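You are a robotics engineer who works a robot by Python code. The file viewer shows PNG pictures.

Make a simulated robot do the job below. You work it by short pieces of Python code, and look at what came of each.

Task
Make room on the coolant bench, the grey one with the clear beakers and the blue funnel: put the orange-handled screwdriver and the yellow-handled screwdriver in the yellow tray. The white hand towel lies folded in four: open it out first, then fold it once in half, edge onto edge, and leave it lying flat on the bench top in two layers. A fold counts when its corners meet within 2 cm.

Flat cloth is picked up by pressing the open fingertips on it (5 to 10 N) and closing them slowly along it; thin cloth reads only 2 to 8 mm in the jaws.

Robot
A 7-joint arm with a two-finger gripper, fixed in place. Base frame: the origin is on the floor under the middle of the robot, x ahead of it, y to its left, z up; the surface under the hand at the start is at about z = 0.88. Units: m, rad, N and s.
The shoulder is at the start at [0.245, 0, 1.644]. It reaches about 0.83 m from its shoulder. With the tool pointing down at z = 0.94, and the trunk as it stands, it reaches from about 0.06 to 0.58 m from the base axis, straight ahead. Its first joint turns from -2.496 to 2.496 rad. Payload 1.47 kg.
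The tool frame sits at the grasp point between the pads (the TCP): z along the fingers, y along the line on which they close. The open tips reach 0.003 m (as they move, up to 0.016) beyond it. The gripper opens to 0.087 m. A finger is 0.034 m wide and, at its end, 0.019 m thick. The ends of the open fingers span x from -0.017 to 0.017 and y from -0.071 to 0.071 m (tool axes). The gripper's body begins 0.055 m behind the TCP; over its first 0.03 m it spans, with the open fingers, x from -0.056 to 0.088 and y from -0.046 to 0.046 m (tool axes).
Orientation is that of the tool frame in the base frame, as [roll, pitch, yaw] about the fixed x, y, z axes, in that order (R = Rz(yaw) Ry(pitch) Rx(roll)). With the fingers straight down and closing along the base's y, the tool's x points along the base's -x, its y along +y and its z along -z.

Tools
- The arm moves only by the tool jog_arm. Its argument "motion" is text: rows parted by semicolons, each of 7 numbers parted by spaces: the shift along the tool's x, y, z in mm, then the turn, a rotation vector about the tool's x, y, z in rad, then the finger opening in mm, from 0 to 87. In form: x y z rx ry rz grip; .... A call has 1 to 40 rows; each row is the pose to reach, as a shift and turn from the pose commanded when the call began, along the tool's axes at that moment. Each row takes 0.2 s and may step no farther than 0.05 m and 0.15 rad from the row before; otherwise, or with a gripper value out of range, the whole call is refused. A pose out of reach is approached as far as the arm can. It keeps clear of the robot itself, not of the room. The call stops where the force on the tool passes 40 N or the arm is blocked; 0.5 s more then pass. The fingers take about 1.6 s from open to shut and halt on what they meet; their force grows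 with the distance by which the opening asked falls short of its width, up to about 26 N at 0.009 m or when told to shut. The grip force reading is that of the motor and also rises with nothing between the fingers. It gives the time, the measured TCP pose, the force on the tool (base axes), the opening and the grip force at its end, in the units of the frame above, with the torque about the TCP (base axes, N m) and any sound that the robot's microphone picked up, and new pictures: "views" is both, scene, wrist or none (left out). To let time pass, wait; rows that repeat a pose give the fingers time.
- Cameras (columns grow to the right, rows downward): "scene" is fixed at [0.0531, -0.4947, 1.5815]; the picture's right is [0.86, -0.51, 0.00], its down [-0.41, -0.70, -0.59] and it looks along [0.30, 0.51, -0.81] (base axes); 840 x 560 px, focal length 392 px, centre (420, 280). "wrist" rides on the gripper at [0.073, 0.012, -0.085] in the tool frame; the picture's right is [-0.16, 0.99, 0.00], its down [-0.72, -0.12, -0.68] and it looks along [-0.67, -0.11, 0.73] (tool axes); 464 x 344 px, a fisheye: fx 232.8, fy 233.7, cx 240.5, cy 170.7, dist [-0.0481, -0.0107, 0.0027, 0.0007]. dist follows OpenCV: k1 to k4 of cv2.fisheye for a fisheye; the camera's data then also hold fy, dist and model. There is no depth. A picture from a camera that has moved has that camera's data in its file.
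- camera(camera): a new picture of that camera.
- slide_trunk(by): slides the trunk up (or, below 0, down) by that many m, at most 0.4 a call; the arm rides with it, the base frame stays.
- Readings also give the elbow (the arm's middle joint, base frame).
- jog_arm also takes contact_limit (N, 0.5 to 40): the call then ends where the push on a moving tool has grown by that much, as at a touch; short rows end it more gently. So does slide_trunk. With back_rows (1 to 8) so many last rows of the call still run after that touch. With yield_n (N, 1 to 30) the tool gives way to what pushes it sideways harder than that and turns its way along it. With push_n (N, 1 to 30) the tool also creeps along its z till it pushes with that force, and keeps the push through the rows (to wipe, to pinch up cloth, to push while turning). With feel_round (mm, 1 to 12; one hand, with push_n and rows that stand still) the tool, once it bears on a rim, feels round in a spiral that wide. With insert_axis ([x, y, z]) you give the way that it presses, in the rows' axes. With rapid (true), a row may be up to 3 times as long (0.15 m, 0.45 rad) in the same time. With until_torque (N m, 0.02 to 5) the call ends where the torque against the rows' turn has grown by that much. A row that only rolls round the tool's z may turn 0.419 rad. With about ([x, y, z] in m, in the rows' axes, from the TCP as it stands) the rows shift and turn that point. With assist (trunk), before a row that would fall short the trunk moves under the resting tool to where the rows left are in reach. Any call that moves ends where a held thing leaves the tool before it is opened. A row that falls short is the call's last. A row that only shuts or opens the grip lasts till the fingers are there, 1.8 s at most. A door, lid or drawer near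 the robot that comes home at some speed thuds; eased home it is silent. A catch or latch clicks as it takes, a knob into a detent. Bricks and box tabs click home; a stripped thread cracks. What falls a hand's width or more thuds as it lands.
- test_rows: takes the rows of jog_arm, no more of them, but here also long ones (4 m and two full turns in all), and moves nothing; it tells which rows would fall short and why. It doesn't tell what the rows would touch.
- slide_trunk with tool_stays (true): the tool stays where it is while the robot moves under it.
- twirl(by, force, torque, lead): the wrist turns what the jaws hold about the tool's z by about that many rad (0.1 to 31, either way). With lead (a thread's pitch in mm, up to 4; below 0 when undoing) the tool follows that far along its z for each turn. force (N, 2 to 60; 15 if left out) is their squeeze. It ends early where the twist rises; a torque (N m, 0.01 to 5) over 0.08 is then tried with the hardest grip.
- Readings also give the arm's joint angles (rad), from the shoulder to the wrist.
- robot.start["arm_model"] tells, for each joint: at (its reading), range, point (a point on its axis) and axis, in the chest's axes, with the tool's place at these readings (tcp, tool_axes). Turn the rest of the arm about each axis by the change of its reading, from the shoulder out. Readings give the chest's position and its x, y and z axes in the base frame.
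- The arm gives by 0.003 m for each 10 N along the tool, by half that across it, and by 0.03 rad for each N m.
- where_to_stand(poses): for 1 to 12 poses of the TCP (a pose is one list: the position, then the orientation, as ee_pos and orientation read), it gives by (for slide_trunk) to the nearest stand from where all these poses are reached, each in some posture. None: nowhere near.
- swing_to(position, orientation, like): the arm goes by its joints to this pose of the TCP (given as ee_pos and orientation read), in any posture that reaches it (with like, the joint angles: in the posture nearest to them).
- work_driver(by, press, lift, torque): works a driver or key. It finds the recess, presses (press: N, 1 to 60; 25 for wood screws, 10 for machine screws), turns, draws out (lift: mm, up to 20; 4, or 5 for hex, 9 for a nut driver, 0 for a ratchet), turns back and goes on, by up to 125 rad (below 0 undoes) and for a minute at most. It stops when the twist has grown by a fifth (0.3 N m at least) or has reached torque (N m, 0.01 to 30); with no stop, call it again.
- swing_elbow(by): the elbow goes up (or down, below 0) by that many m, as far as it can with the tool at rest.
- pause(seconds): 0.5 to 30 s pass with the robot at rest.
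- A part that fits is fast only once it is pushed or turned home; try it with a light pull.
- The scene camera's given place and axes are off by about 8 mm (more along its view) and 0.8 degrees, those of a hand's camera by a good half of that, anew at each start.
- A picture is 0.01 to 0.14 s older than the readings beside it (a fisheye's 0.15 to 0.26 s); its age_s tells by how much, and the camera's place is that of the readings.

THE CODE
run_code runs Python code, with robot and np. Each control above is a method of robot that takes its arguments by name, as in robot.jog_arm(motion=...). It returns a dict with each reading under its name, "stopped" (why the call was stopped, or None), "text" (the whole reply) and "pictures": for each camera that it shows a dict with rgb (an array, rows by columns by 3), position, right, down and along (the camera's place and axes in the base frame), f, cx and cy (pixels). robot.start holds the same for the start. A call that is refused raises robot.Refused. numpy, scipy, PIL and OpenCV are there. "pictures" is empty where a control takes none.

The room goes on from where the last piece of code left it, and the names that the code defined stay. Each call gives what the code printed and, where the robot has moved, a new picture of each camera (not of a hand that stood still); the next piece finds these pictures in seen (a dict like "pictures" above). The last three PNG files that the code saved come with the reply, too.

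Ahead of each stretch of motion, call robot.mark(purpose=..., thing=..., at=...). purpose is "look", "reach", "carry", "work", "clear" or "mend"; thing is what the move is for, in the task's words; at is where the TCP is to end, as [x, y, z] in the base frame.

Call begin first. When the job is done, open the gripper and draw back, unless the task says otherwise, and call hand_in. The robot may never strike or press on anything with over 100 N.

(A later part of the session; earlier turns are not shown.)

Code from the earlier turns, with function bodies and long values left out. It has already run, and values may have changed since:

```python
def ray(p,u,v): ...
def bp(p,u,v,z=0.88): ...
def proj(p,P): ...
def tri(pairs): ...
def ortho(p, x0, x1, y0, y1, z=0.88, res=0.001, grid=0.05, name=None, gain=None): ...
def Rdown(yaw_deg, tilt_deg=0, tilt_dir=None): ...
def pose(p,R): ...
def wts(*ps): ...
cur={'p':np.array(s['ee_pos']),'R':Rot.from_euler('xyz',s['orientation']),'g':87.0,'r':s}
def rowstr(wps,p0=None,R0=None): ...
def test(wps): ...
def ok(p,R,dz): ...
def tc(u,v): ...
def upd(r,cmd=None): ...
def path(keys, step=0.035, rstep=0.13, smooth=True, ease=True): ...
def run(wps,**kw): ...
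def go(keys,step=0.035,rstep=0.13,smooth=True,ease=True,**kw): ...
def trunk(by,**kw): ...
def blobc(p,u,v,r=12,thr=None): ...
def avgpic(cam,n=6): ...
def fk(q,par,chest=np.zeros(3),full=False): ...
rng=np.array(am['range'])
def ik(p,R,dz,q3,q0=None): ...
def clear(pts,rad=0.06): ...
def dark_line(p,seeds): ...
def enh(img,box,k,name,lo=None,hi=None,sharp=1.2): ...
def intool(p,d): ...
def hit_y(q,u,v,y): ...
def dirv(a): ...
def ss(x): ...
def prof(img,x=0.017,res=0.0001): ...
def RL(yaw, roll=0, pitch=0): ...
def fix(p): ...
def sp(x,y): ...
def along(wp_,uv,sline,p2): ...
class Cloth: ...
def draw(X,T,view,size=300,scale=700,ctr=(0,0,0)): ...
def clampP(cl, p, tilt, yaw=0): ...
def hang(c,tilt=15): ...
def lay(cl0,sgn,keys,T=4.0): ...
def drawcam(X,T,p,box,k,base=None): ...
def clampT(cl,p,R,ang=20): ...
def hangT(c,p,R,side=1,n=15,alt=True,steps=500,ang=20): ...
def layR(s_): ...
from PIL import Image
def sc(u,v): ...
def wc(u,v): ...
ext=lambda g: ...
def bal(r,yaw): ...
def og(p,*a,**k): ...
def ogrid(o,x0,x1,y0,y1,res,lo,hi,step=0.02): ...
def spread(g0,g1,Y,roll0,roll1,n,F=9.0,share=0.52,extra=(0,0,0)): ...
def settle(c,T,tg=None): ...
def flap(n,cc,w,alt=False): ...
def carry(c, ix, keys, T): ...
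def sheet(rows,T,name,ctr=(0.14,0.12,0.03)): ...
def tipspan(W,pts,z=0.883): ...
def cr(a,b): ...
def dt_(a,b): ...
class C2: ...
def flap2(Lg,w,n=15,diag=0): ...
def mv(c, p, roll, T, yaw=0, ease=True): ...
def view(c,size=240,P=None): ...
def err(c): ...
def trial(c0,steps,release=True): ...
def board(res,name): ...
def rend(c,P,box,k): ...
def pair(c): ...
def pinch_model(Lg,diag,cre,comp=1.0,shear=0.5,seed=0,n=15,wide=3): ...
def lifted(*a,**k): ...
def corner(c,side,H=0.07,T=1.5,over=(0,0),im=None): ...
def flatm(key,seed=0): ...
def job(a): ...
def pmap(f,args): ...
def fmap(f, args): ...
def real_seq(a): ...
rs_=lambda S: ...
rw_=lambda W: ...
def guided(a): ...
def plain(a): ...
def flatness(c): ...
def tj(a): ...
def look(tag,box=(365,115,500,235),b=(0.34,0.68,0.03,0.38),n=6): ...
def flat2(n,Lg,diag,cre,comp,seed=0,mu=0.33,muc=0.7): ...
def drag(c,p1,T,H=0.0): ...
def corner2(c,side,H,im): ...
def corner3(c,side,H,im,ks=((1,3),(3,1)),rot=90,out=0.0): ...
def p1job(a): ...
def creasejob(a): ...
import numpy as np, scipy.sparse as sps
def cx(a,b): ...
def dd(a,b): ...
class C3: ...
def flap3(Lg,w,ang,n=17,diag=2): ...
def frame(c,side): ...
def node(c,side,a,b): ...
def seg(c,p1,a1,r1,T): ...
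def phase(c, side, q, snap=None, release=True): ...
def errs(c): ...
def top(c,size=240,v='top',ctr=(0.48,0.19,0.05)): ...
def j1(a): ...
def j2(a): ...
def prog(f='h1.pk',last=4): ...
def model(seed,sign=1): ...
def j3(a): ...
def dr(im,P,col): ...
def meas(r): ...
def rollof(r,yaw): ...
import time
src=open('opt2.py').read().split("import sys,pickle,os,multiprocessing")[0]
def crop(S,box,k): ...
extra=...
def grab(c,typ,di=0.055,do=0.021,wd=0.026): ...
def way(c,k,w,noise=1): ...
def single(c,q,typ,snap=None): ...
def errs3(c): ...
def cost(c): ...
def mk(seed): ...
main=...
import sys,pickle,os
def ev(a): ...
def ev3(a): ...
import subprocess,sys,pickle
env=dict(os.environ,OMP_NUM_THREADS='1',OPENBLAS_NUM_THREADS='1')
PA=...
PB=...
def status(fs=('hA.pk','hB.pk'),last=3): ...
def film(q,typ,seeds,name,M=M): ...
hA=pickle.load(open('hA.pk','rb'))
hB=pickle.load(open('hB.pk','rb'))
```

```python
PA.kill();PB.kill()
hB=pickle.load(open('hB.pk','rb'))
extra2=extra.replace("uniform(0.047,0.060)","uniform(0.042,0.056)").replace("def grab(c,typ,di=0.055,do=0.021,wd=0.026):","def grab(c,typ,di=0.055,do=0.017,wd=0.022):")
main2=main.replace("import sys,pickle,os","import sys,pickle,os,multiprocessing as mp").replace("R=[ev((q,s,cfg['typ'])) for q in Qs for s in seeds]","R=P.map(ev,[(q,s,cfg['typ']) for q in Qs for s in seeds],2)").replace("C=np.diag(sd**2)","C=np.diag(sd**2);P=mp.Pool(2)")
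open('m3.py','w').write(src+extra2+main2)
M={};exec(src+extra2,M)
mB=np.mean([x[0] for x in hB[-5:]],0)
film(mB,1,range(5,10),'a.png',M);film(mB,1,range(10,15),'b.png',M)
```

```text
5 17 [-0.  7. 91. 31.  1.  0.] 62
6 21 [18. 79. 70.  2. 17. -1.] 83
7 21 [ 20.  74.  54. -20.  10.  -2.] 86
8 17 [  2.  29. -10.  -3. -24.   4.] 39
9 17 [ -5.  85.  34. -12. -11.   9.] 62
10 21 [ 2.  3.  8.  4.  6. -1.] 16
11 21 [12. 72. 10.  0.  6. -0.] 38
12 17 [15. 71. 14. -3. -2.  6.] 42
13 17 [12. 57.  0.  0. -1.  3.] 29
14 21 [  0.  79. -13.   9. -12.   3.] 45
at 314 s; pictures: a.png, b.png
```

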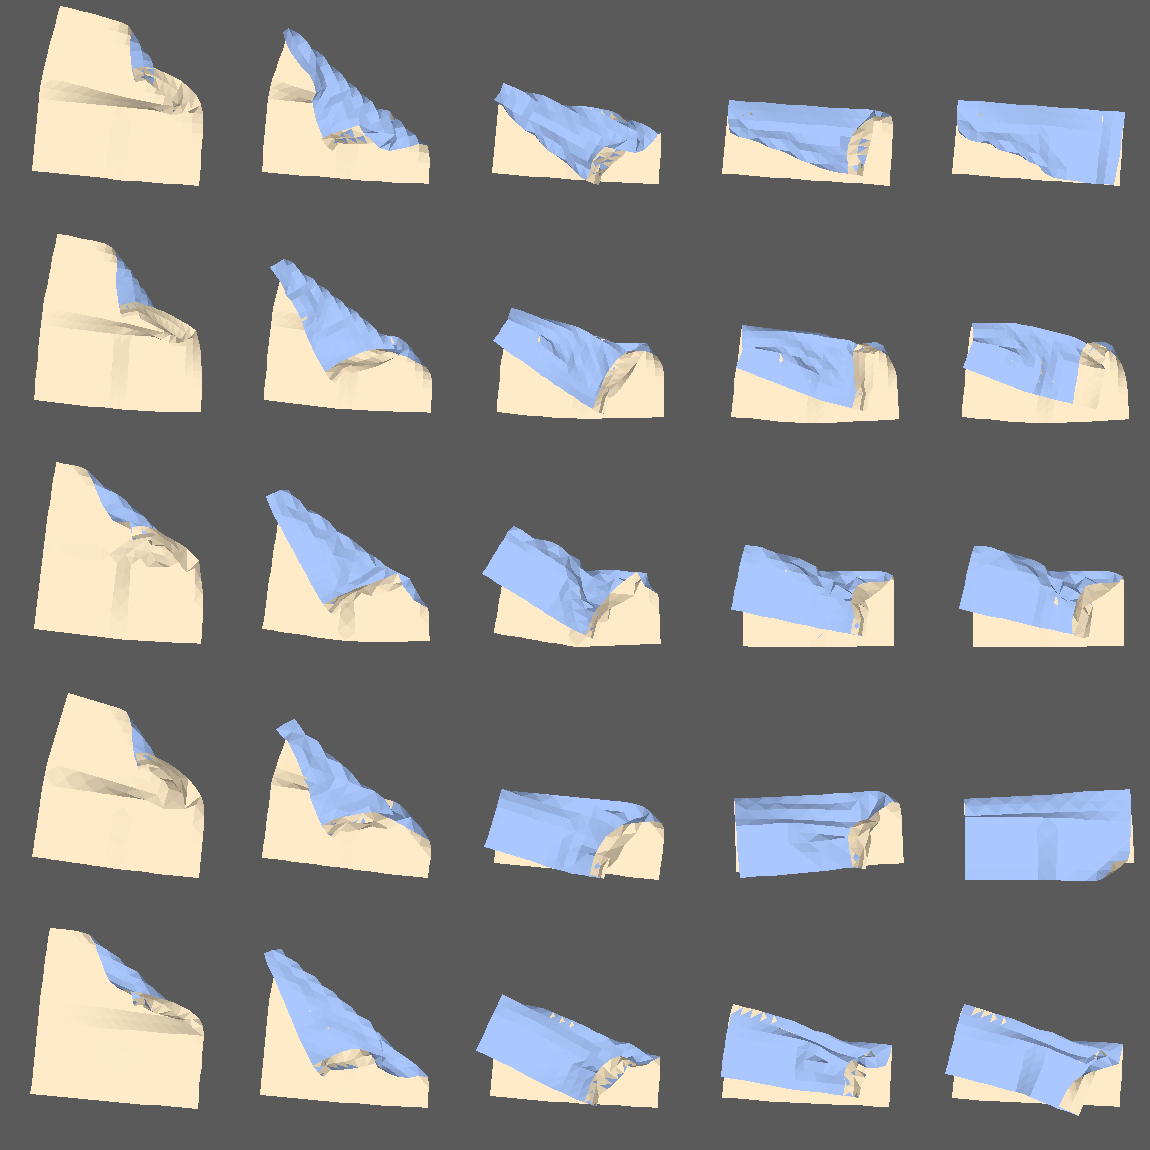

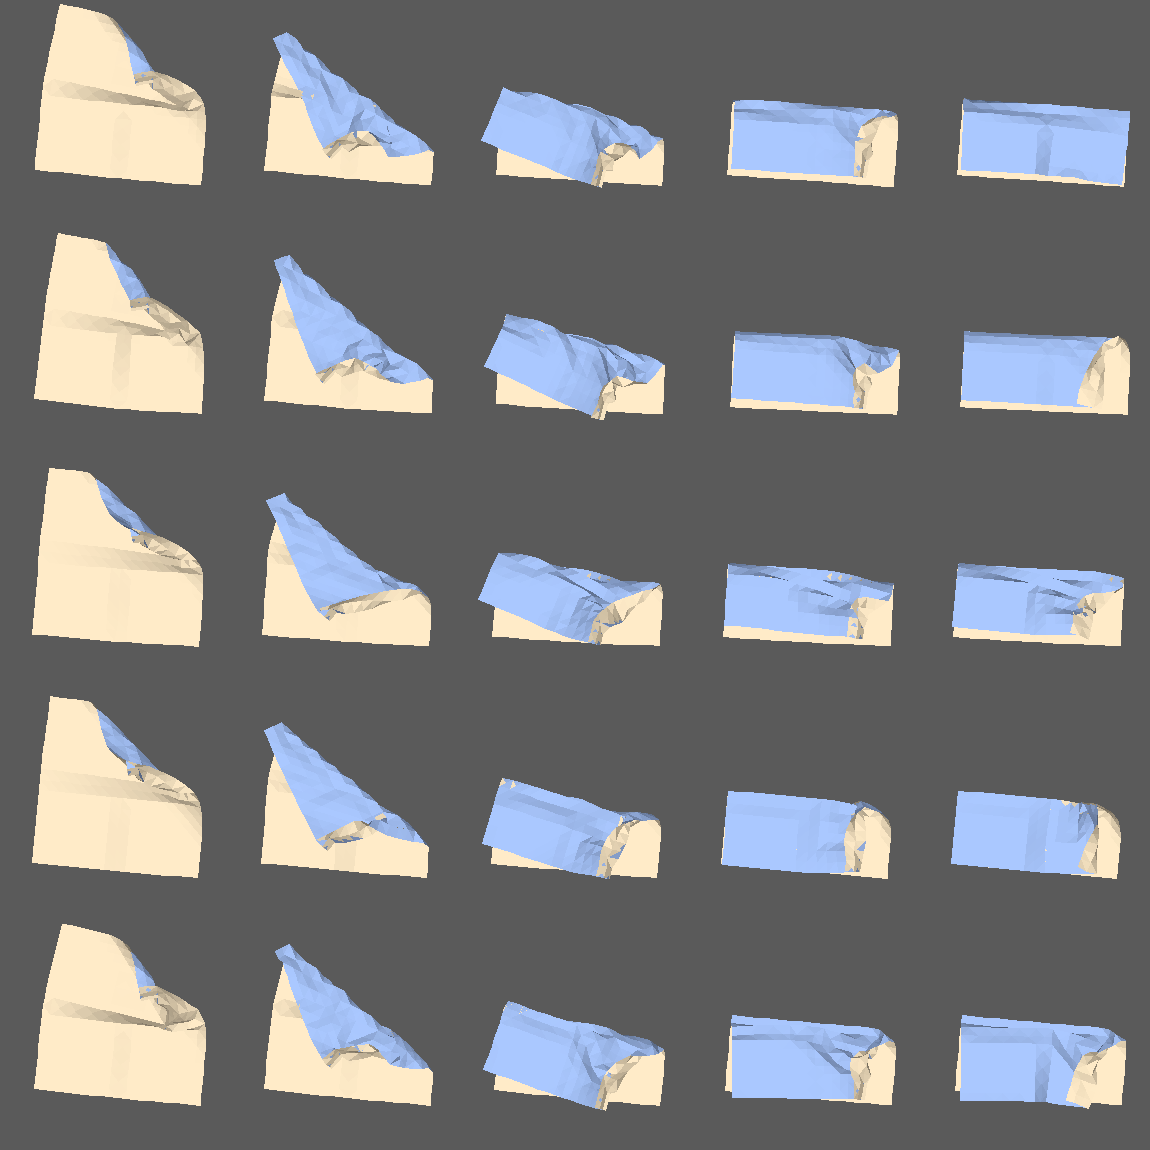

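```python
sd=np.tile([0.014,0.014,0.014,0.03,0.025],4); sd[15:18]=[0.005,0.008,0.004]
pickle.dump(dict(m=mB,sd=sd,gens=30,ns=4,typ=1,seed=3),open('cfgB.pk','wb'))
os.remove('hA.pk');os.rename('hB.pk','hB0.pk')
PB=subprocess.Popen([sys.executable,'m3.py','cfgB.pk','hB.pk'],stdout=open('oB.log','w'),stderr=subprocess.STDOUT,env=env,start_new_session=True)
time.sleep(280); status()
```

```text
hB.pk 3 [61, 64, 59]
[[138.  86.  70. 171.  58.]
 [ 45. 143.  34. 257.  59.]
 [ 11.  88.  54. 284.  37.]
 [ 13.  43.  31. 310.  22.]]
[[13. 13. 13. 33. 27.]
 [14. 13. 15. 29. 25.]
 [13. 14. 14. 30. 24.]
 [ 5.  8.  4. 27. 25.]]
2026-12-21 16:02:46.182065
at 314 s; pictures: none, as the robot has not moved
```

```python
time.sleep(290)
```

```text
at 314 s; pictures: none, as the robot has not moved
```

```python
time.sleep(290)
```

```text
at 314 s; pictures: none, as the robot has not moved
```

```python
time.sleep(290)
```

```text
at 314 s; pictures: none, as the robot has not moved
```

```python
time.sleep(290); status()
```

```text
hB.pk 19 [61, 64, 59, 58, 69, 62, 53, 71, 52, 56, 66, 58, 62, 51, 51, 54, 52, 61, 50]
[[144.  94.  82. 171.  69.]
 [ 39. 147.  43. 245.  44.]
 [ 11.  93.  46. 270.  42.]
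 [ 14.  36.  27. 350.  22.]]
[[12. 13. 11. 36. 26.]
 [13. 12. 17. 32. 24.]
 [12. 12. 14. 27. 20.]
 [ 4.  6.  4. 23. 26.]]
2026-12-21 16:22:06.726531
at 314 s; pictures: none, as the robot has not moved
```

```python
S=avgpic('scene',12); S72=S
ortho(S,0.38,0.68,0.04,0.34,z=0.883,res=0.0003,grid=0.02,gain=(60,200),name='a.png')
ortho(fix(W72),0.50,0.68,0.04,0.22,z=0.883,res=0.0002,grid=0.02,gain=(60,200),name='b.png')
status()
```

```text
hB.pk 20 [61, 64, 59, 58, 69, 62, 53, 71, 52, 56, 66, 58, 62, 51, 51, 54, 52, 61, 50, 52]
[[142.  88.  72. 162.  91.]
 [ 42. 149.  46. 247.  40.]
 [ 11.  88.  45. 257.  40.]
 [ 13.  38.  27. 358.  11.]]
[[11. 13. 11. 34. 28.]
 [13. 11. 17. 31. 23.]
 [12. 12. 13. 27. 20.]
 [ 4.  6.  4. 23. 26.]]
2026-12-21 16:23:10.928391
at 314 s; pictures: a.png, b.png
```

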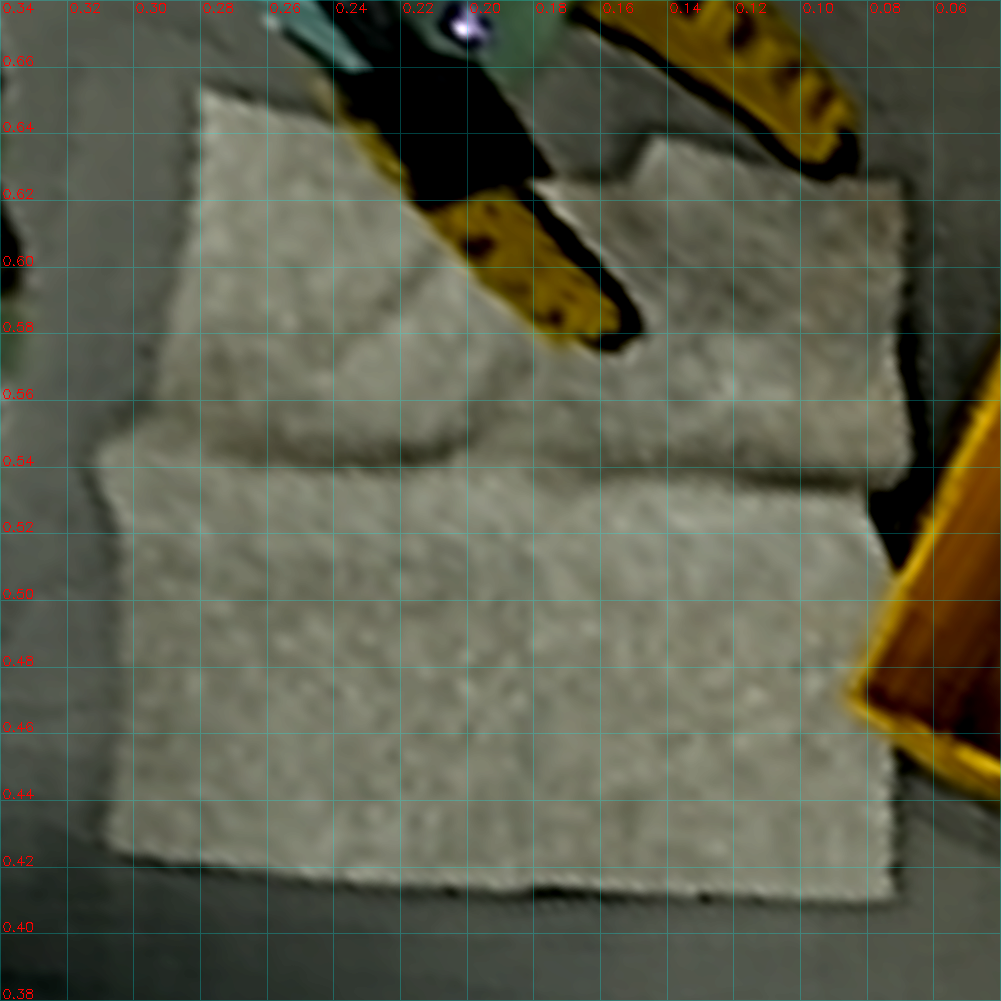

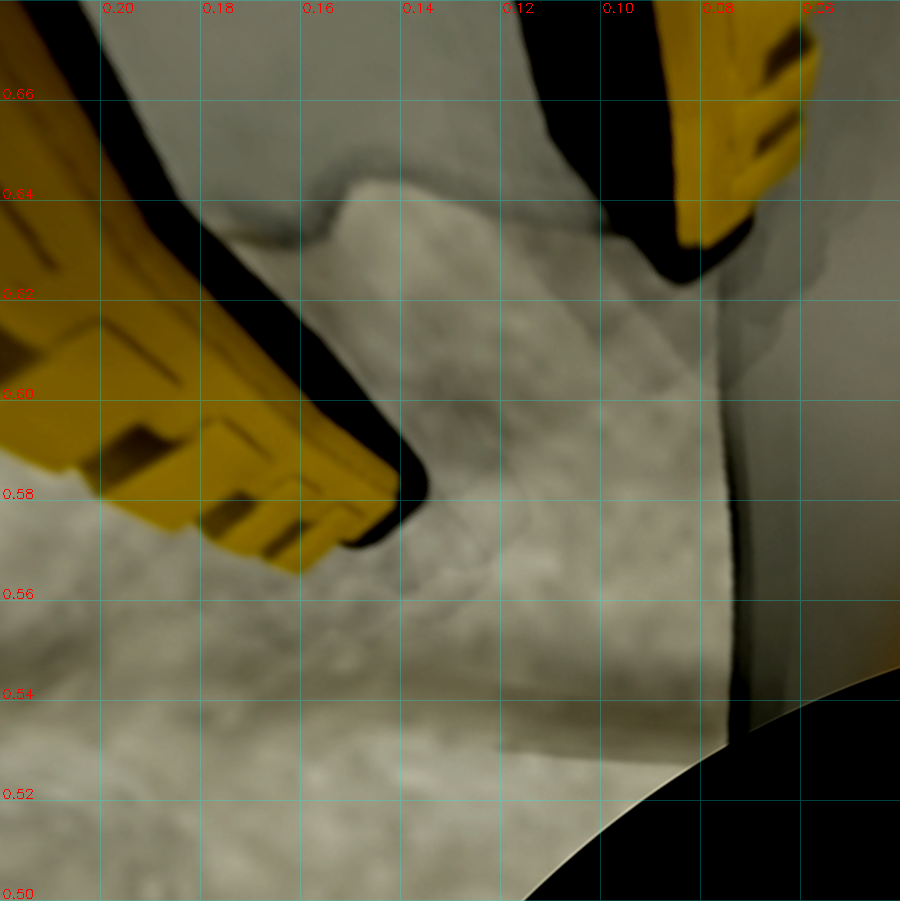

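```python
time.sleep(290); status()
```

```text
hB.pk 24 [61, 64, 59, 58, 69, 62, 53, 71, 52, 56, 66, 58, 62, 51, 51, 54, 52, 61, 50, 52, 50, 49, 54, 58]
[[137.  78.  76. 190.  71.]
 [ 50. 138.  45. 269.  63.]
 [ 15.  88.  47. 270.  46.]
 [ 13.  38.  25. 347.  34.]]
[[13. 12. 11. 31. 25.]
 [14. 11. 15. 31. 22.]
 [11. 13. 13. 25. 20.]
 [ 4.  6.  4. 21. 24.]]
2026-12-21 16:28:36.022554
at 314 s; pictures: none, as the robot has not moved
```

```python
time.sleep(290); status()
```

```text
hB.pk 27 [61, 64, 59, 58, 69, 62, 53, 71, 52, 56, 66, 58, 62, 51, 51, 54, 52, 61, 50, 52, 50, 49, 54, 58, 48, 64, 52]
[[138.  87.  70. 190.  78.]
 [ 57. 133.  45. 231.  75.]
 [ 14.  90.  27. 290.  28.]
 [ 14.  37.  23. 361.  16.]]
[[12. 12. 10. 32. 27.]
 [14. 10. 17. 30. 23.]
 [11. 13. 13. 25. 19.]
 [ 4.  6.  4. 20. 25.]]
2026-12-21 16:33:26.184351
at 314 s; pictures: none, as the robot has not moved
```

```python
import signal
os.killpg(PB.pid,signal.SIGKILL)
hB=pickle.load(open('hB.pk','rb'))
mB=np.mean([x[0] for x in hB[-10:]],0); print((mB.reshape(-1,5)*1000).round(0))
def ev4(a):
    q,seed=a
    c=M['mk'](seed);st=[]
    def sn(c):
        o_,ex,ey=M['frame'](c,1);d=c.x[M['node'](c,1,0,0)]-np.r_[o_,0];st.append([d[:2]@ex,d[:2]@ey,d[2]])
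    M['single'](c,q,1,sn);return M['errs3'](c),M['cost'](c),np.array(st)*1000,c.di,c.n
R=fmap(ev4,[(mB,s) for s in range(32)])
for s,(e,v,st,di,n) in enumerate(R): print(s,n,round(di*1000),e.round(0),round(v),'T@W2',st[1].round(0),'T@W3',st[2].round(0),'T@W4',st[3].round(0))
film(mB,1,range(0,5),'a.png',M)
```

```text
[[137.  85.  75. 182.  76.]
 [ 46. 141.  42. 248.  55.]
 [ 14.  86.  42. 272.  40.]
 [ 13.  38.  25. 352.  24.]]
0 17 43 [-0.  8. 20. -5.  5.  2.] 26 T@W2 [194.   2.  10.] T@W3 [109. -23.   0.] T@W4 [21. -1.  2.]
1 17 54 [ 11.  83. -11.  13.   1.  -3.] 42 T@W2 [183.  -0.  -0.] T@W3 [ 53. -14.   0.] T@W4 [-9. 14.  2.]
2 21 42 [12. 84. 87. -4. -7. -2.] 98 T@W2 [209.  54.  12.] T@W3 [173.  26.   0.] T@W4 [88.  4. -0.]
3 21 53 [ -2.  58. -18.  12.  -7.   3.] 44 T@W2 [198.   1.   4.] T@W3 [ 66. -19.  -0.] T@W4 [-15.  13.   0.]
4 17 45 [-1. -3. 91. 44. -3. -1.] 63 T@W2 [184.   5.   0.] T@W3 [137.  -1.   0.] T@W4 [95. 40. 14.]
5 17 44 [ 1. -1. 92. 34.  1. -2.] 61 T@W2 [201.  19.   1.] T@W3 [133.  12.   8.] T@W4 [91. 34.  5.]
6 21 53 [  3.  60. -14.  14.  -1.  -6.] 42 T@W2 [192.   2.   0.] T@W3 [ 90. -13.   0.] T@W4 [-11.  13.  -0.]
7 21 49 [ 0. 75. 20.  9. -4.  1.] 49 T@W2 [195.  16.   0.] T@W3 [125.  -7.   0.] T@W4 [22. 10.  2.]
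8 17 54 [  5.  69. -33.  24.  -1.  -8.] 58 T@W2 [191.  -1.  13.] T@W3 [81. -5.  0.] T@W4 [-15.  24.  -0.]
9 17 45 [31. 43. 32. -6.  5.  1.] 47 T@W2 [209.  -3.   2.] T@W3 [ 91. -25.   0.] T@W4 [29.  1.  2.]
10 21 46 [-16.  74.  12.  -0. -20.  14.] 49 T@W2 [189.  -8.   0.] T@W3 [ 77. -25.   0.] T@W4 [15.  2.  2.]
11 21 51 [ -3.  63.   1.  -0. -11.  10.] 32 T@W2 [199.   1.  11.] T@W3 [ 70. -23.   0.] T@W4 [3. 2. 2.]
12 17 43 [ 6. 59.  4.  3.  1. -2.] 26 T@W2 [200.  -2.   0.] T@W3 [ 93. -20.   0.] T@W4 [8. 5. 2.]
13 17 50 [-0. -1. -5.  4. -1. -1.] 9 T@W2 [193. -13.   0.] T@W3 [ 53. -18.   0.] T@W4 [-3.  4.  1.]
14 21 43 [ -2.  63. -27.   8. -21.   1.] 55 T@W2 [204.  -1.  12.] T@W3 [ 55. -22.  -0.] T@W4 [-24.  14.   0.]
15 21 45 [ 7. 74.  7.  3.  1. -0.] 33 T@W2 [200.   0.   0.] T@W3 [ 90. -25.   0.] T@W4 [10.  3.  2.]
16 17 49 [ -0.  49. -18.  11.  -1.  -5.] 39 T@W2 [217.  13.  11.] T@W3 [ 83. -25.   0.] T@W4 [-11.  11.   0.]
17 17 55 [ 15. 100. 104.  31.   7.  -7.] 102 T@W2 [183.  20.   0.] T@W3 [139.  25.   2.] T@W4 [102.  31.   2.]
18 21 54 [ 3. 77. 10.  0. -1.  1.] 40 T@W2 [195.   1.   0.] T@W3 [107. -22.   0.] T@W4 [13.  2.  2.]
19 21 46 [-9. 63. 65.  2. -4.  5.] 73 T@W2 [195.   8.  -0.] T@W3 [126.  -3.  -0.] T@W4 [62.  7.  0.]
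20 17 48 [ 2. -3. 90. 41.  0. -2.] 62 T@W2 [205.  21.   2.] T@W3 [136.   1.   0.] T@W4 [90. 40.  8.]
21 17 52 [ 4. 75. -9. 13.  1. 16.] 50 T@W2 [183.   0.   0.] T@W3 [ 46. -11.   0.] T@W4 [-6. 15.  2.]
22 21 54 [ -8.  52. -37.  25.  -7.  -8.] 59 T@W2 [183. -10.   0.] T@W3 [ 40. -17.   0.] T@W4 [-35.  27.   0.]
23 21 51 [  2. -14. -27.  16.  -6.  -7.] 38 T@W2 [196.  -1.   3.] T@W3 [ 89. -27.   0.] T@W4 [-26.  19.   0.]
24 17 46 [ 2.  4. 13. -3.  5.  1.] 18 T@W2 [187. -20.  -0.] T@W3 [ 83. -28.  -0.] T@W4 [13. -2.  2.]
25 17 54 [23. 76. -6. 14. 13. -6.] 47 T@W2 [183. -17.   0.] T@W3 [ 59. -22.   0.] T@W4 [-3. 16.  1.]
26 21 45 [  2.  57. -25.  16.  -2.  -7.] 49 T@W2 [184. -19.   0.] T@W3 [ 69. -27.   0.] T@W4 [-20.  16.   0.]
27 21 43 [ -3.  39. -23.  13.  -6.  -4.] 41 T@W2 [202.  -1.   3.] T@W3 [ 99. -28.   0.] T@W4 [-17.  11.   0.]
28 17 48 [-2. 63.  9. -2. -2.  0.] 31 T@W2 [217.  14.  14.] T@W3 [103. -21.   0.] T@W4 [16. -1.  2.]
29 17 52 [  1.  63. -33.  22.  -3.  -8.] 56 T@W2 [172.  -9.   0.] T@W3 [ 79. -18.   0.] T@W4 [-32.  24.   0.]
30 21 55 [-1. 67. 16.  8. -6. -2.] 47 T@W2 [181.   3.  -0.] T@W3 [76. -9. -0.] T@W4 [15. 10.  2.]
31 21 47 [ -2.  68. -10.   7.  -2.  -1.] 38 T@W2 [192.  16.   0.] T@W3 [ 90. -17.   0.] T@W4 [-7.  9.  2.]
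0 17 [-0.  8. 20. -5.  5.  2.] 26
1 17 [ 11.  83. -11.  13.   1.  -3.] 42
2 21 [12. 84. 87. -4. -7. -2.] 98
3 21 [ -2.  58. -18.  12.  -7.   3.] 44
4 17 [-1. -3. 91. 44. -3. -1.] 63
at 314 s; pictures: a.png
```

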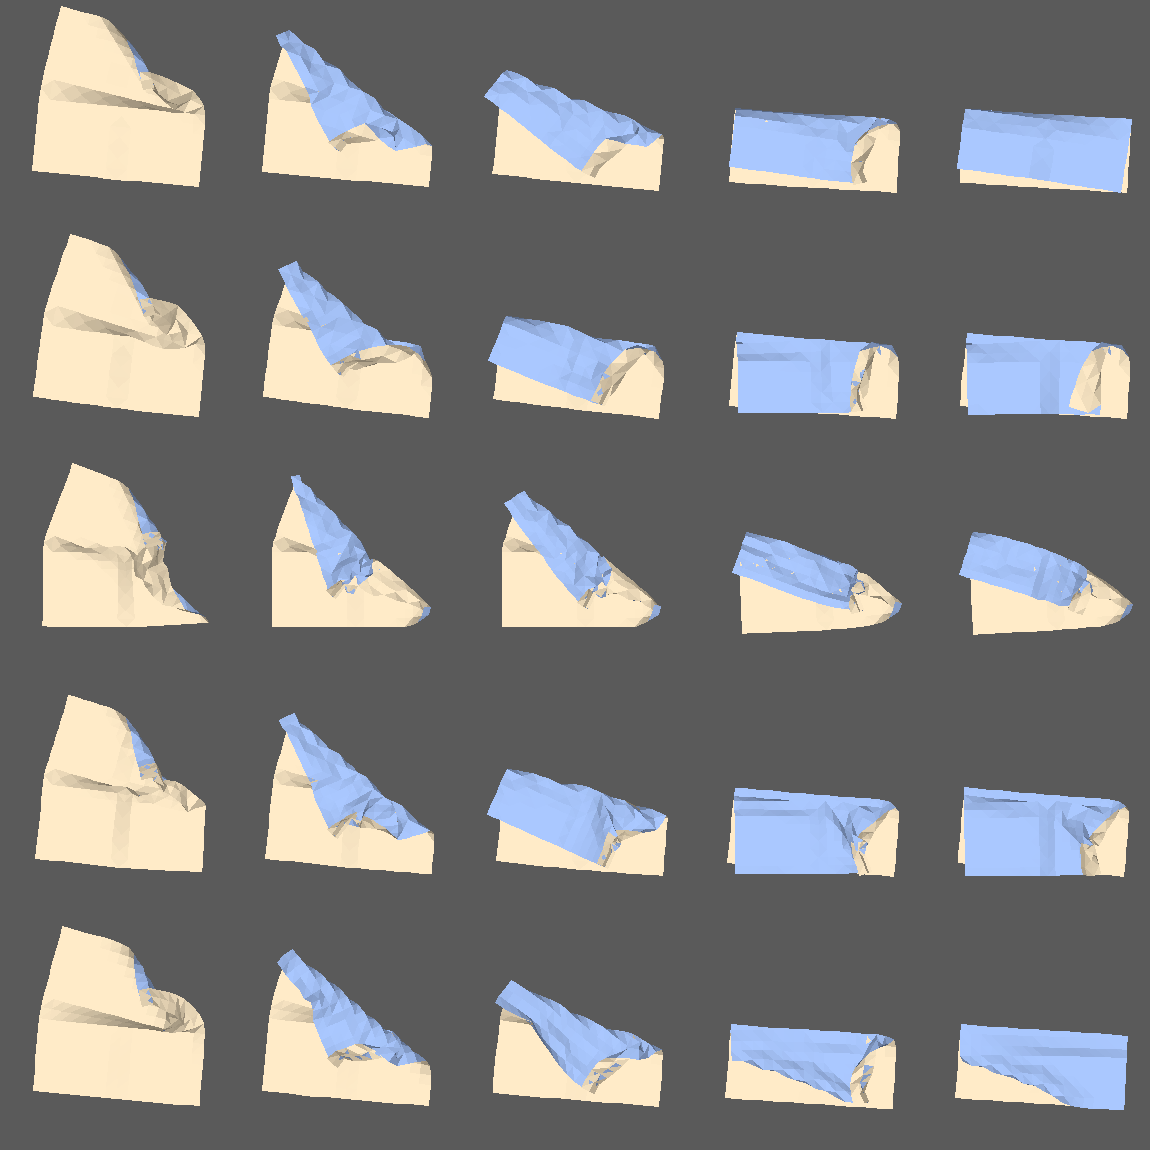

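```python
def summ(q,seeds=range(32),tag=''):
    R=fmap(ev4,[(q,s) for s in seeds]); E=np.array([r[0] for r in R]); T=E[:,2:4]; ok=np.hypot(*T.T)<48
    print(tag,'cost %.0f'%np.mean([r[1] for r in R]),'flip',ok.sum(),'/',len(R),'in20',(np.hypot(*T.T)<20).sum(),'Tmean',T[ok].mean(0).round(0),'sd',T[ok].std(0).round(0),'lipopen',(np.hypot(E[:,0],E[:,1])<25).sum(),'mid',np.median(np.hypot(E[:,4],E[:,5])).round(0))
    return R
def var(**k):
    q=mB.reshape(-1,5).copy()
    for n,v in k.items():
        for j,x in enumerate(v):
            if x is not None: q[int(n[1])-1,j]=x/1000
    return q.ravel()
for tag,q in [('base',mB),('w2y165',var(w2=(46,165,32))),('w2x25',var(w2=(25,141,42))),('w2z75',var(w2=(46,135,75))),('w1far',var(w1=(160,130,60))),('w1high',var(w1=(140,110,110))),('w1low',var(w1=(130,100,45))),('w3fwd',var(w3=(0,100,42)))]:
    summ(q,tag=tag)
```

```text
base cost 48 flip 26 / 32 in20 14 Tmean [-6.  8.] sd [19.  8.] lipopen 7 mid 6.0
w2y165 cost 56 flip 24 / 32 in20 12 Tmean [-4.  7.] sd [19.  8.] lipopen 4 mid 8.0
w2x25 cost 53 flip 23 / 32 in20 10 Tmean [-1.  6.] sd [22.  9.] lipopen 6 mid 7.0
w2z75 cost 47 flip 28 / 32 in20 15 Tmean [1. 7.] sd [18.  8.] lipopen 3 mid 8.0
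w1far cost 60 flip 24 / 32 in20 7 Tmean [21.  2.] sd [16.  6.] lipopen 1 mid 10.0
w1high cost 61 flip 25 / 32 in20 9 Tmean [11.  4.] sd [19.  7.] lipopen 0 mid 11.0
w1low cost 48 flip 23 / 32 in20 12 Tmean [-7.  9.] sd [18.  9.] lipopen 7 mid 6.0
w3fwd cost 47 flip 27 / 32 in20 10 Tmean [-11.   8.] sd [19.  7.] lipopen 8 mid 8.0
at 314 s; pictures: none, as the robot has not moved
```

```python
N0=np.array([0.413,0.079]); L0=np.array([0.428,0.314])
def fr(N0,L0):
    ey=(L0-N0)/np.linalg.norm(L0-N0); return np.array([ey[1],-ey[0]]),ey
def wp(w,N0=N0,L0=L0):
    ex,ey=fr(N0,L0); return np.r_[N0+ex*w[0]+ey*w[1],0.882+w[2]],RL(np.degrees(w[3]*10),-np.degrees(w[4]*10),0)
Wm=mB.reshape(-1,5)
pin=np.array([0.625,0.110,0.897])
keys=[(pin+[0,0,0.02],RL(0,8,0),32),(pin,RL(0,0,0),32),(pin+[0,-0.015,0],RL(0,0,0),0)]+[(*wp(w),0) for w in Wm]
for k in keys: print(k[0].round(3))
wps=path(keys,step=0.045,rstep=0.2,smooth=False,ease=False); print(len(wps))
print(test(wps))
print(robot.where_to_stand(poses=[list(k[0])+list(k[1].as_euler('xyz')) for k in keys])['text'])
```

```text
[0.625 0.11  0.917]
[0.625 0.11  0.897]
[0.625 0.095 0.897]
[0.555 0.155 0.957]
[0.468 0.217 0.924]
[0.432 0.164 0.924]
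[0.428 0.116 0.907]
24
every row is in reach
by: 0.0
at 314 s; pictures: scene, wrist
```

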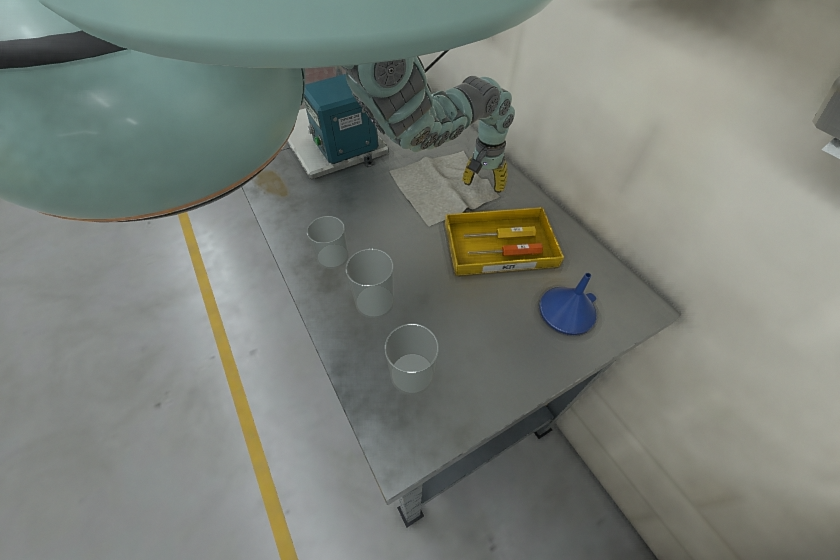

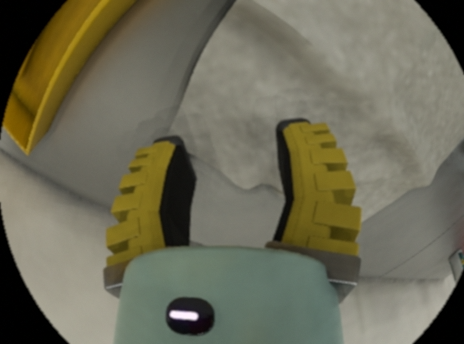

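```python
q0=np.array(cur['r']['joint angles'])
for k in keys:
    for q3 in (-0.5,-0.2,0.1):
        q,e,pts=ik(k[0],k[1],-0.123,q3,q0)
        print(k[0].round(3),q3,q.round(2),round(e,4),clear(pts),'elbow',pts[3].round(2),'wrist',pts[-2].round(2))
        if q3==-0.2: qn=q
    q0=qn
print(rng)
```

```text
[0.625 0.11  0.917] -0.5 [ 0.74  0.24 -0.5   0.02 -0.6  -0.38  0.33] 0.0061 [0.231 0.276 0.122] elbow [ 0.27 -0.02  1.35] wrist [0.62 0.08 1.1 ]
[0.625 0.11  0.917] -0.2 [ 0.11  0.2  -0.2   0.21 -0.19 -0.49  0.14] 0.0 [0.198 0.274 0.119] elbow [ 0.27 -0.    1.35] wrist [0.62 0.08 1.1 ]
[0.625 0.11  0.917] 0.1 [-0.35  0.2   0.1   0.23  0.3  -0.5   0.22] 0.0 [0.194 0.279 0.119] elbow [0.27 0.01 1.35] wrist [0.62 0.08 1.1 ]
[0.625 0.11  0.897] -0.5 [ 0.69  0.23 -0.5   0.01 -0.8  -0.37  0.47] 0.0183 [0.226 0.251 0.109] elbow [ 0.27 -0.02  1.35] wrist [0.6  0.1  1.09]
[0.625 0.11  0.897] -0.2 [ 0.06  0.24 -0.2   0.13 -0.31 -0.43  0.3 ] 0.0 [0.221 0.253 0.101] elbow [ 0.28 -0.    1.35] wrist [0.62 0.11 1.08]
[0.625 0.11  0.897] 0.1 [-0.45  0.24  0.1   0.16  0.15 -0.45  0.28] 0.0 [0.216 0.252 0.101] elbow [0.27 0.01 1.35] wrist [0.62 0.11 1.08]
[0.625 0.095 0.897] -0.5 [ 0.73  0.23 -0.5   0.01 -0.81 -0.37  0.43] 0.0159 [0.225 0.264 0.108] elbow [ 0.27 -0.02  1.35] wrist [0.61 0.09 1.09]
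[0.625 0.095 0.897] -0.2 [ 0.09  0.23 -0.2   0.15 -0.31 -0.45  0.25] 0.0 [0.213 0.264 0.101] elbow [ 0.28 -0.    1.35] wrist [0.63 0.1  1.08]
[0.625 0.095 0.897] 0.1 [-0.41  0.23  0.1   0.17  0.16 -0.46  0.25] 0.0 [0.208 0.264 0.101] elbow [0.27 0.01 1.35] wrist [0.62 0.09 1.08]
[0.555 0.155 0.957] -0.5 [-0.07 -0.12 -0.5   0.45 -0.51 -0.22 -2.19] 0.0 [0.135 0.197 0.11 ] elbow [ 0.23 -0.    1.34] wrist [0.43 0.12 1.09]
[0.555 0.155 0.957] -0.2 [-0.44 -0.08 -0.2   0.48 -0.44 -0.29 -1.49] 0.0 [0.085 0.197 0.11 ] elbow [ 0.23 -0.    1.34] wrist [0.43 0.12 1.09]
[0.555 0.155 0.957] 0.1 [-0.74 -0.08  0.1   0.49 -0.24 -0.35 -0.92] 0.0 [0.067 0.197 0.11 ] elbow [ 0.24 -0.01  1.34] wrist [0.43 0.12 1.09]
[0.468 0.217 0.924] -0.5 [-0.16 -0.13 -0.5   0.46 -0.41 -0.36 -2.75] 0.0 [0.133 0.179 0.101] elbow [ 0.23 -0.    1.34] wrist [0.41 0.14 1.08]
[0.468 0.217 0.924] -0.2 [-0.49 -0.09 -0.2   0.48 -0.08 -0.39 -2.18] 0.0 [0.082 0.179 0.101] elbow [ 0.23 -0.01  1.34] wrist [0.41 0.14 1.08]
[0.468 0.217 0.924] 0.1 [-0.77 -0.09  0.1   0.49  0.23 -0.38 -1.64] 0.0 [0.066 0.179 0.101] elbow [ 0.24 -0.01  1.34] wrist [0.41 0.14 1.08]
[0.432 0.164 0.924] -0.5 [-0.22 -0.14 -0.5   0.53 -0.49 -0.47 -3.  ] 0.0014 [0.136 0.217 0.114] elbow [ 0.23 -0.    1.34] wrist [0.4  0.1  1.09]
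[0.432 0.164 0.924] -0.2 [-0.39 -0.13 -0.2   0.54 -0.05 -0.5  -2.54] 0.0 [0.08  0.221 0.113] elbow [ 0.23 -0.01  1.34] wrist [0.4  0.1  1.09]
[0.432 0.164 0.924] 0.1 [-0.54 -0.12  0.1   0.54  0.38 -0.47 -2.06] 0.0 [0.062 0.221 0.113] elbow [ 0.23 -0.01  1.34] wrist [0.4  0.1  1.09]
[0.428 0.116 0.907] -0.5 [-0.49 -0.09 -0.5   0.47 -1.04 -0.46 -3.  ] 0.0981 [0.136 0.15  0.112] elbow [ 0.23 -0.01  1.34] wrist [0.38 0.17 1.09]
[0.428 0.116 0.907] -0.2 [-0.54 -0.09 -0.2   0.53 -0.31 -0.59 -3.  ] 0.0562 [0.087 0.194 0.114] elbow [ 0.23 -0.01  1.34] wrist [0.41 0.13 1.09]
[0.428 0.116 0.907] 0.1 [-0.36 -0.07  0.1   0.51  0.43 -0.59 -3.  ] 0.0036 [0.07  0.241 0.107] elbow [ 0.24 -0.    1.34] wrist [0.44 0.08 1.09]
[[-2.46091  2.46091]
 [-0.41888  0.64577]
 [-0.62832  0.62832]
 [-0.29671  0.64577]
 [-2.86234  2.86234]
 [-0.68068  0.68068]
 [-3.00197  3.00197]]
at 314 s; pictures: none, as the robot has not moved
```

```python
Y=0.0
def tip(p,R,g,s): return np.array(p)+R.apply([0,s*(0.0265+1.03*g/1000)/2,ext(g)])
def pose_for(c,R,g,s): return np.array(c)-R.apply([0,s*(0.0265+1.03*g/1000)/2,ext(g)])
Ra=RL(0,7,0); pa=pose_for([0.623,0.080,0.893],Ra,33,-1); print(pa)
robot.mark(purpose="reach",thing="white hand towel",at=list(pa))
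r=go([((cur['p']+pa)/2+[0,0,0.006],RL(16,4,0),40),(pa,Ra,33)],step=0.02,rstep=0.13)
look(73,n=10)
enh(W73['rgb'],(140,70,340,240),5,'c.png')
im=ortho(fix(W73),0.56,0.68,0.05,0.19,z=0.883,res=0.00015,grid=0.01,gain=(60,200))
Image.fromarray(im).save('b.png'); print(tip(*meas(r),33,-1),tip(*meas(r),33,1))
```

```text
[0.623      0.10811138 0.91222683]
{'stopped': None, 'time': 316.1, 'ee_pos': [0.6227, 0.1074, 0.913], 'orientation': [3.023, -0.004, 3.141], 'wrist_force': [0.5, 0.0, -1.0], 'opening': 0.0348, 'gripper_force': 4.6, 'elbow': [0.4702, 0.0526, 1.1727], 'joint angles': [0.164, 0.201, -0.236, 0.197, -0.265, -0.48, 0.148], 'chest position': [-0.0002, 0.0002, 1.4359]}
['ft_torque: [-0.03, -0.08, -0.01]', "joints allow a turn about the tool's z of: [2.793, -3.142]"]
[0.62260679 0.07922001 0.8938741 ] [0.62267102 0.13928511 0.90103091]
at 316 s; pictures: scene, wrist, a.png, c.png, b.png
```

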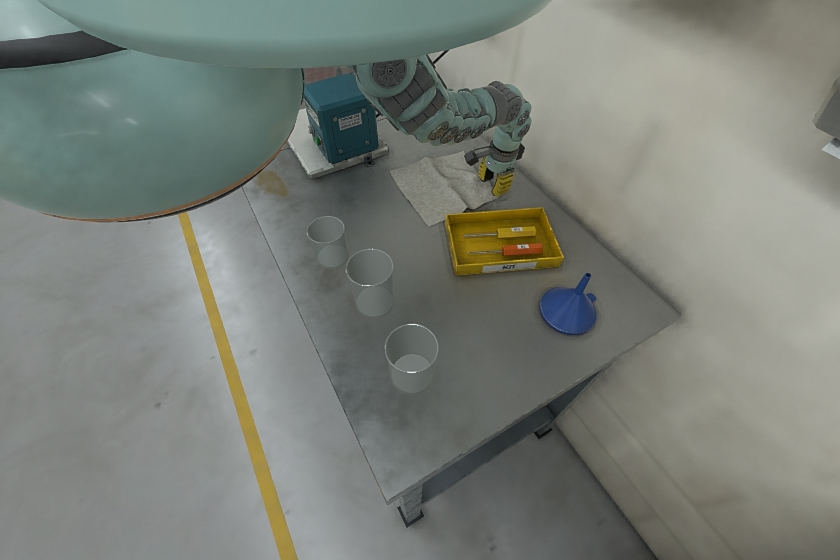

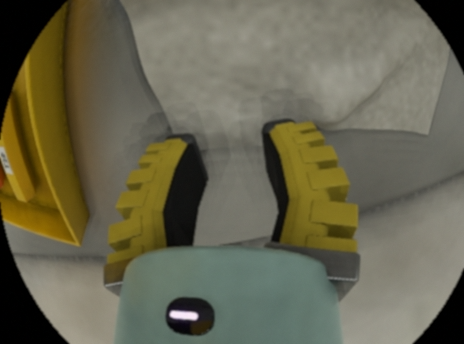

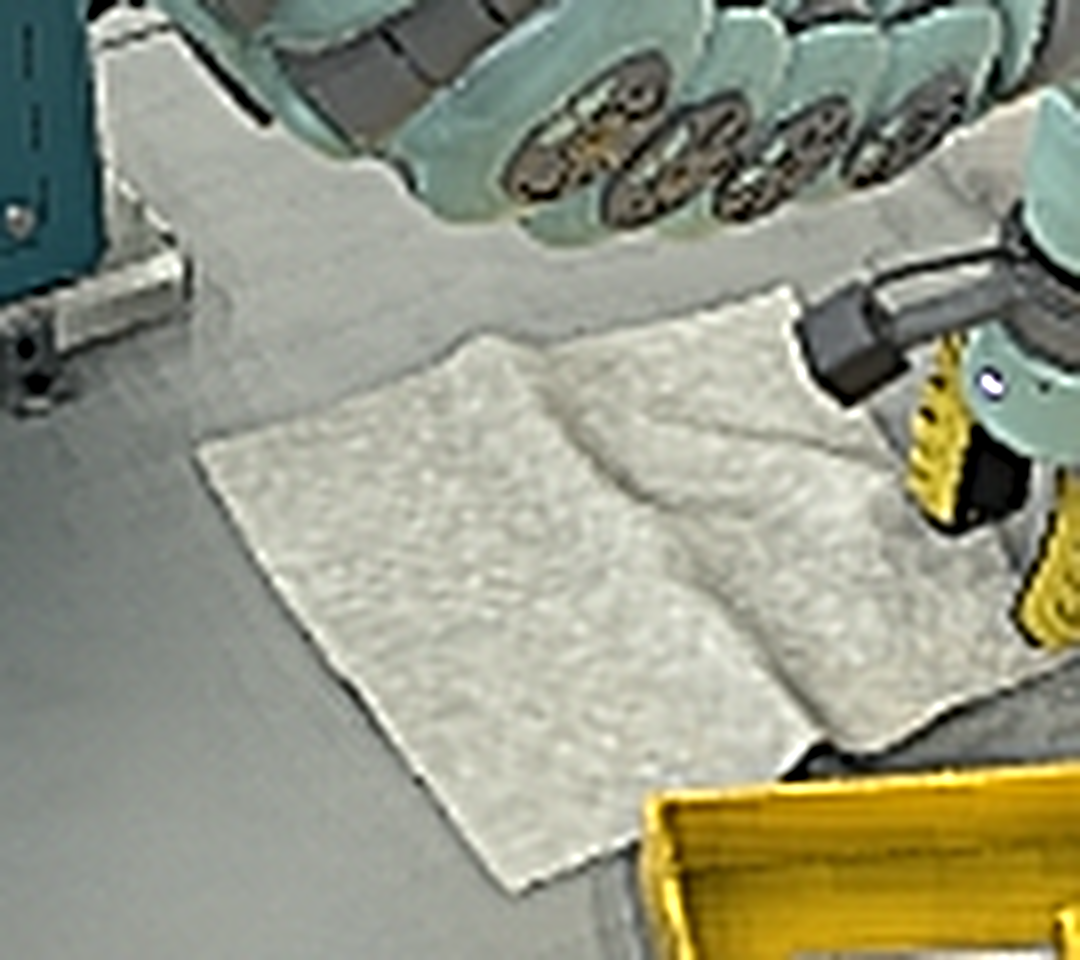

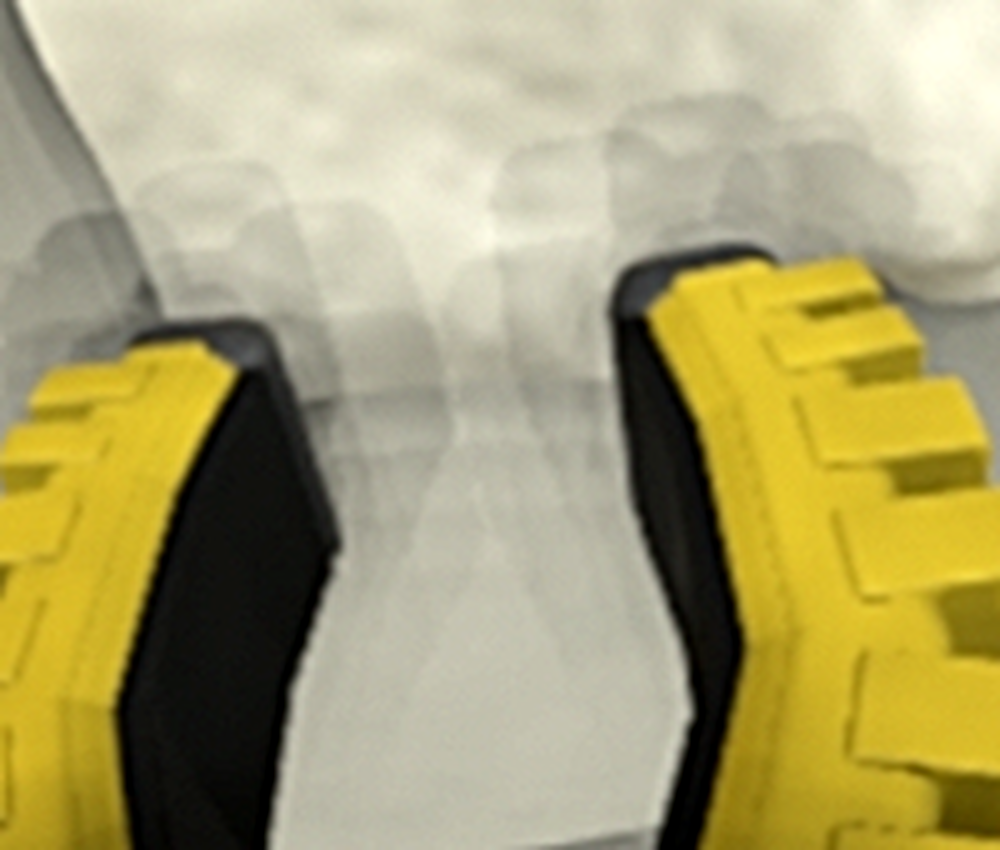

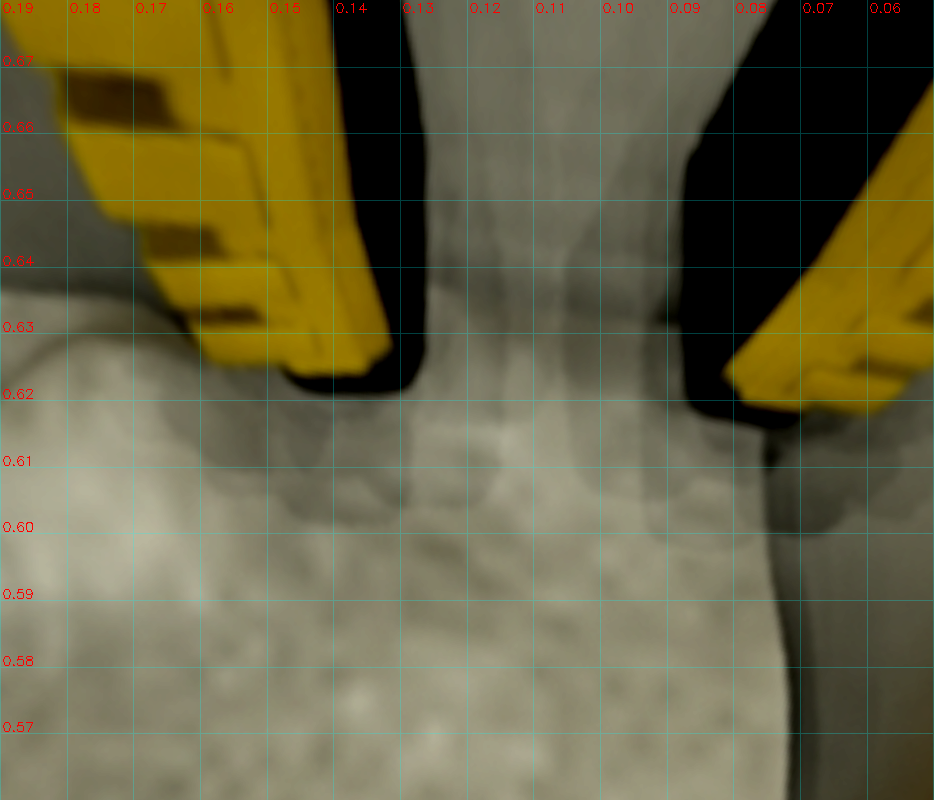

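```python
c0=np.array([0.623,0.0825,0.8835]); g=34
robot.mark(purpose="reach",thing="white hand towel",at=list(pose_for(c0,RL(0,0,0),g,-1)))
r=run([(pose_for(c0+[0,0,0.005],Ra,g,-1),Ra,33),(pose_for(c0,Ra,g,-1),Ra,33)])
wps=[(pose_for(c0,RL(0,a,0),g,-1),RL(0,a,0),33) for a in (7,7,5,3,1.2,0,0,0)]
r=run(wps,push_n=8.5)
print(bal(r,Y),rollof(r,Y))
look(74,n=10)
enh(W74['rgb'],(140,70,340,240),5,'c.png')
```

```text
{'stopped': None, 'time': 317.0, 'ee_pos': [0.6224, 0.1109, 0.905], 'orientation': [3.024, 0.0, 3.14], 'wrist_force': [-0.5, -0.3, -0.1], 'opening': 0.0348, 'gripper_force': 4.6, 'elbow': [0.4745, 0.053, 1.17], 'joint angles': [0.168, 0.213, -0.23, 0.169, -0.253, -0.456, 0.171], 'chest position': [-0.0002, 0.0002, 1.4359]}
['ft_torque: [-0.03, 0.0, 0.01]', "joints allow a turn about the tool's z of: [2.793, -3.316]"]
{'stopped': None, 'time': 318.9, 'ee_pos': [0.6243, 0.113, 0.8978], 'orientation': [3.141, 0.004, 3.138], 'wrist_force': [-1.2, -0.8, 8.9], 'opening': 0.0351, 'gripper_force': 4.7, 'elbow': [0.4814, 0.0681, 1.1785], 'joint angles': [0.075, 0.246, -0.215, 0.122, -0.328, -0.428, 0.321], 'chest position': [0.0002, 0.0002, 1.4359]}
['mean force: [-0.83, -1.07, 7.63]', 'ft_torque: [-0.01, 0.06, 0.0]', "joints allow a turn about the tool's z of: [2.618, -3.491]"]
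(8.9, np.float64(-0.0011235955056179774)) (np.float64(0.03313295683927579), np.float64(0.2293029814527872))
at 319 s; pictures: scene, wrist, a.png, b.png, c.png
```

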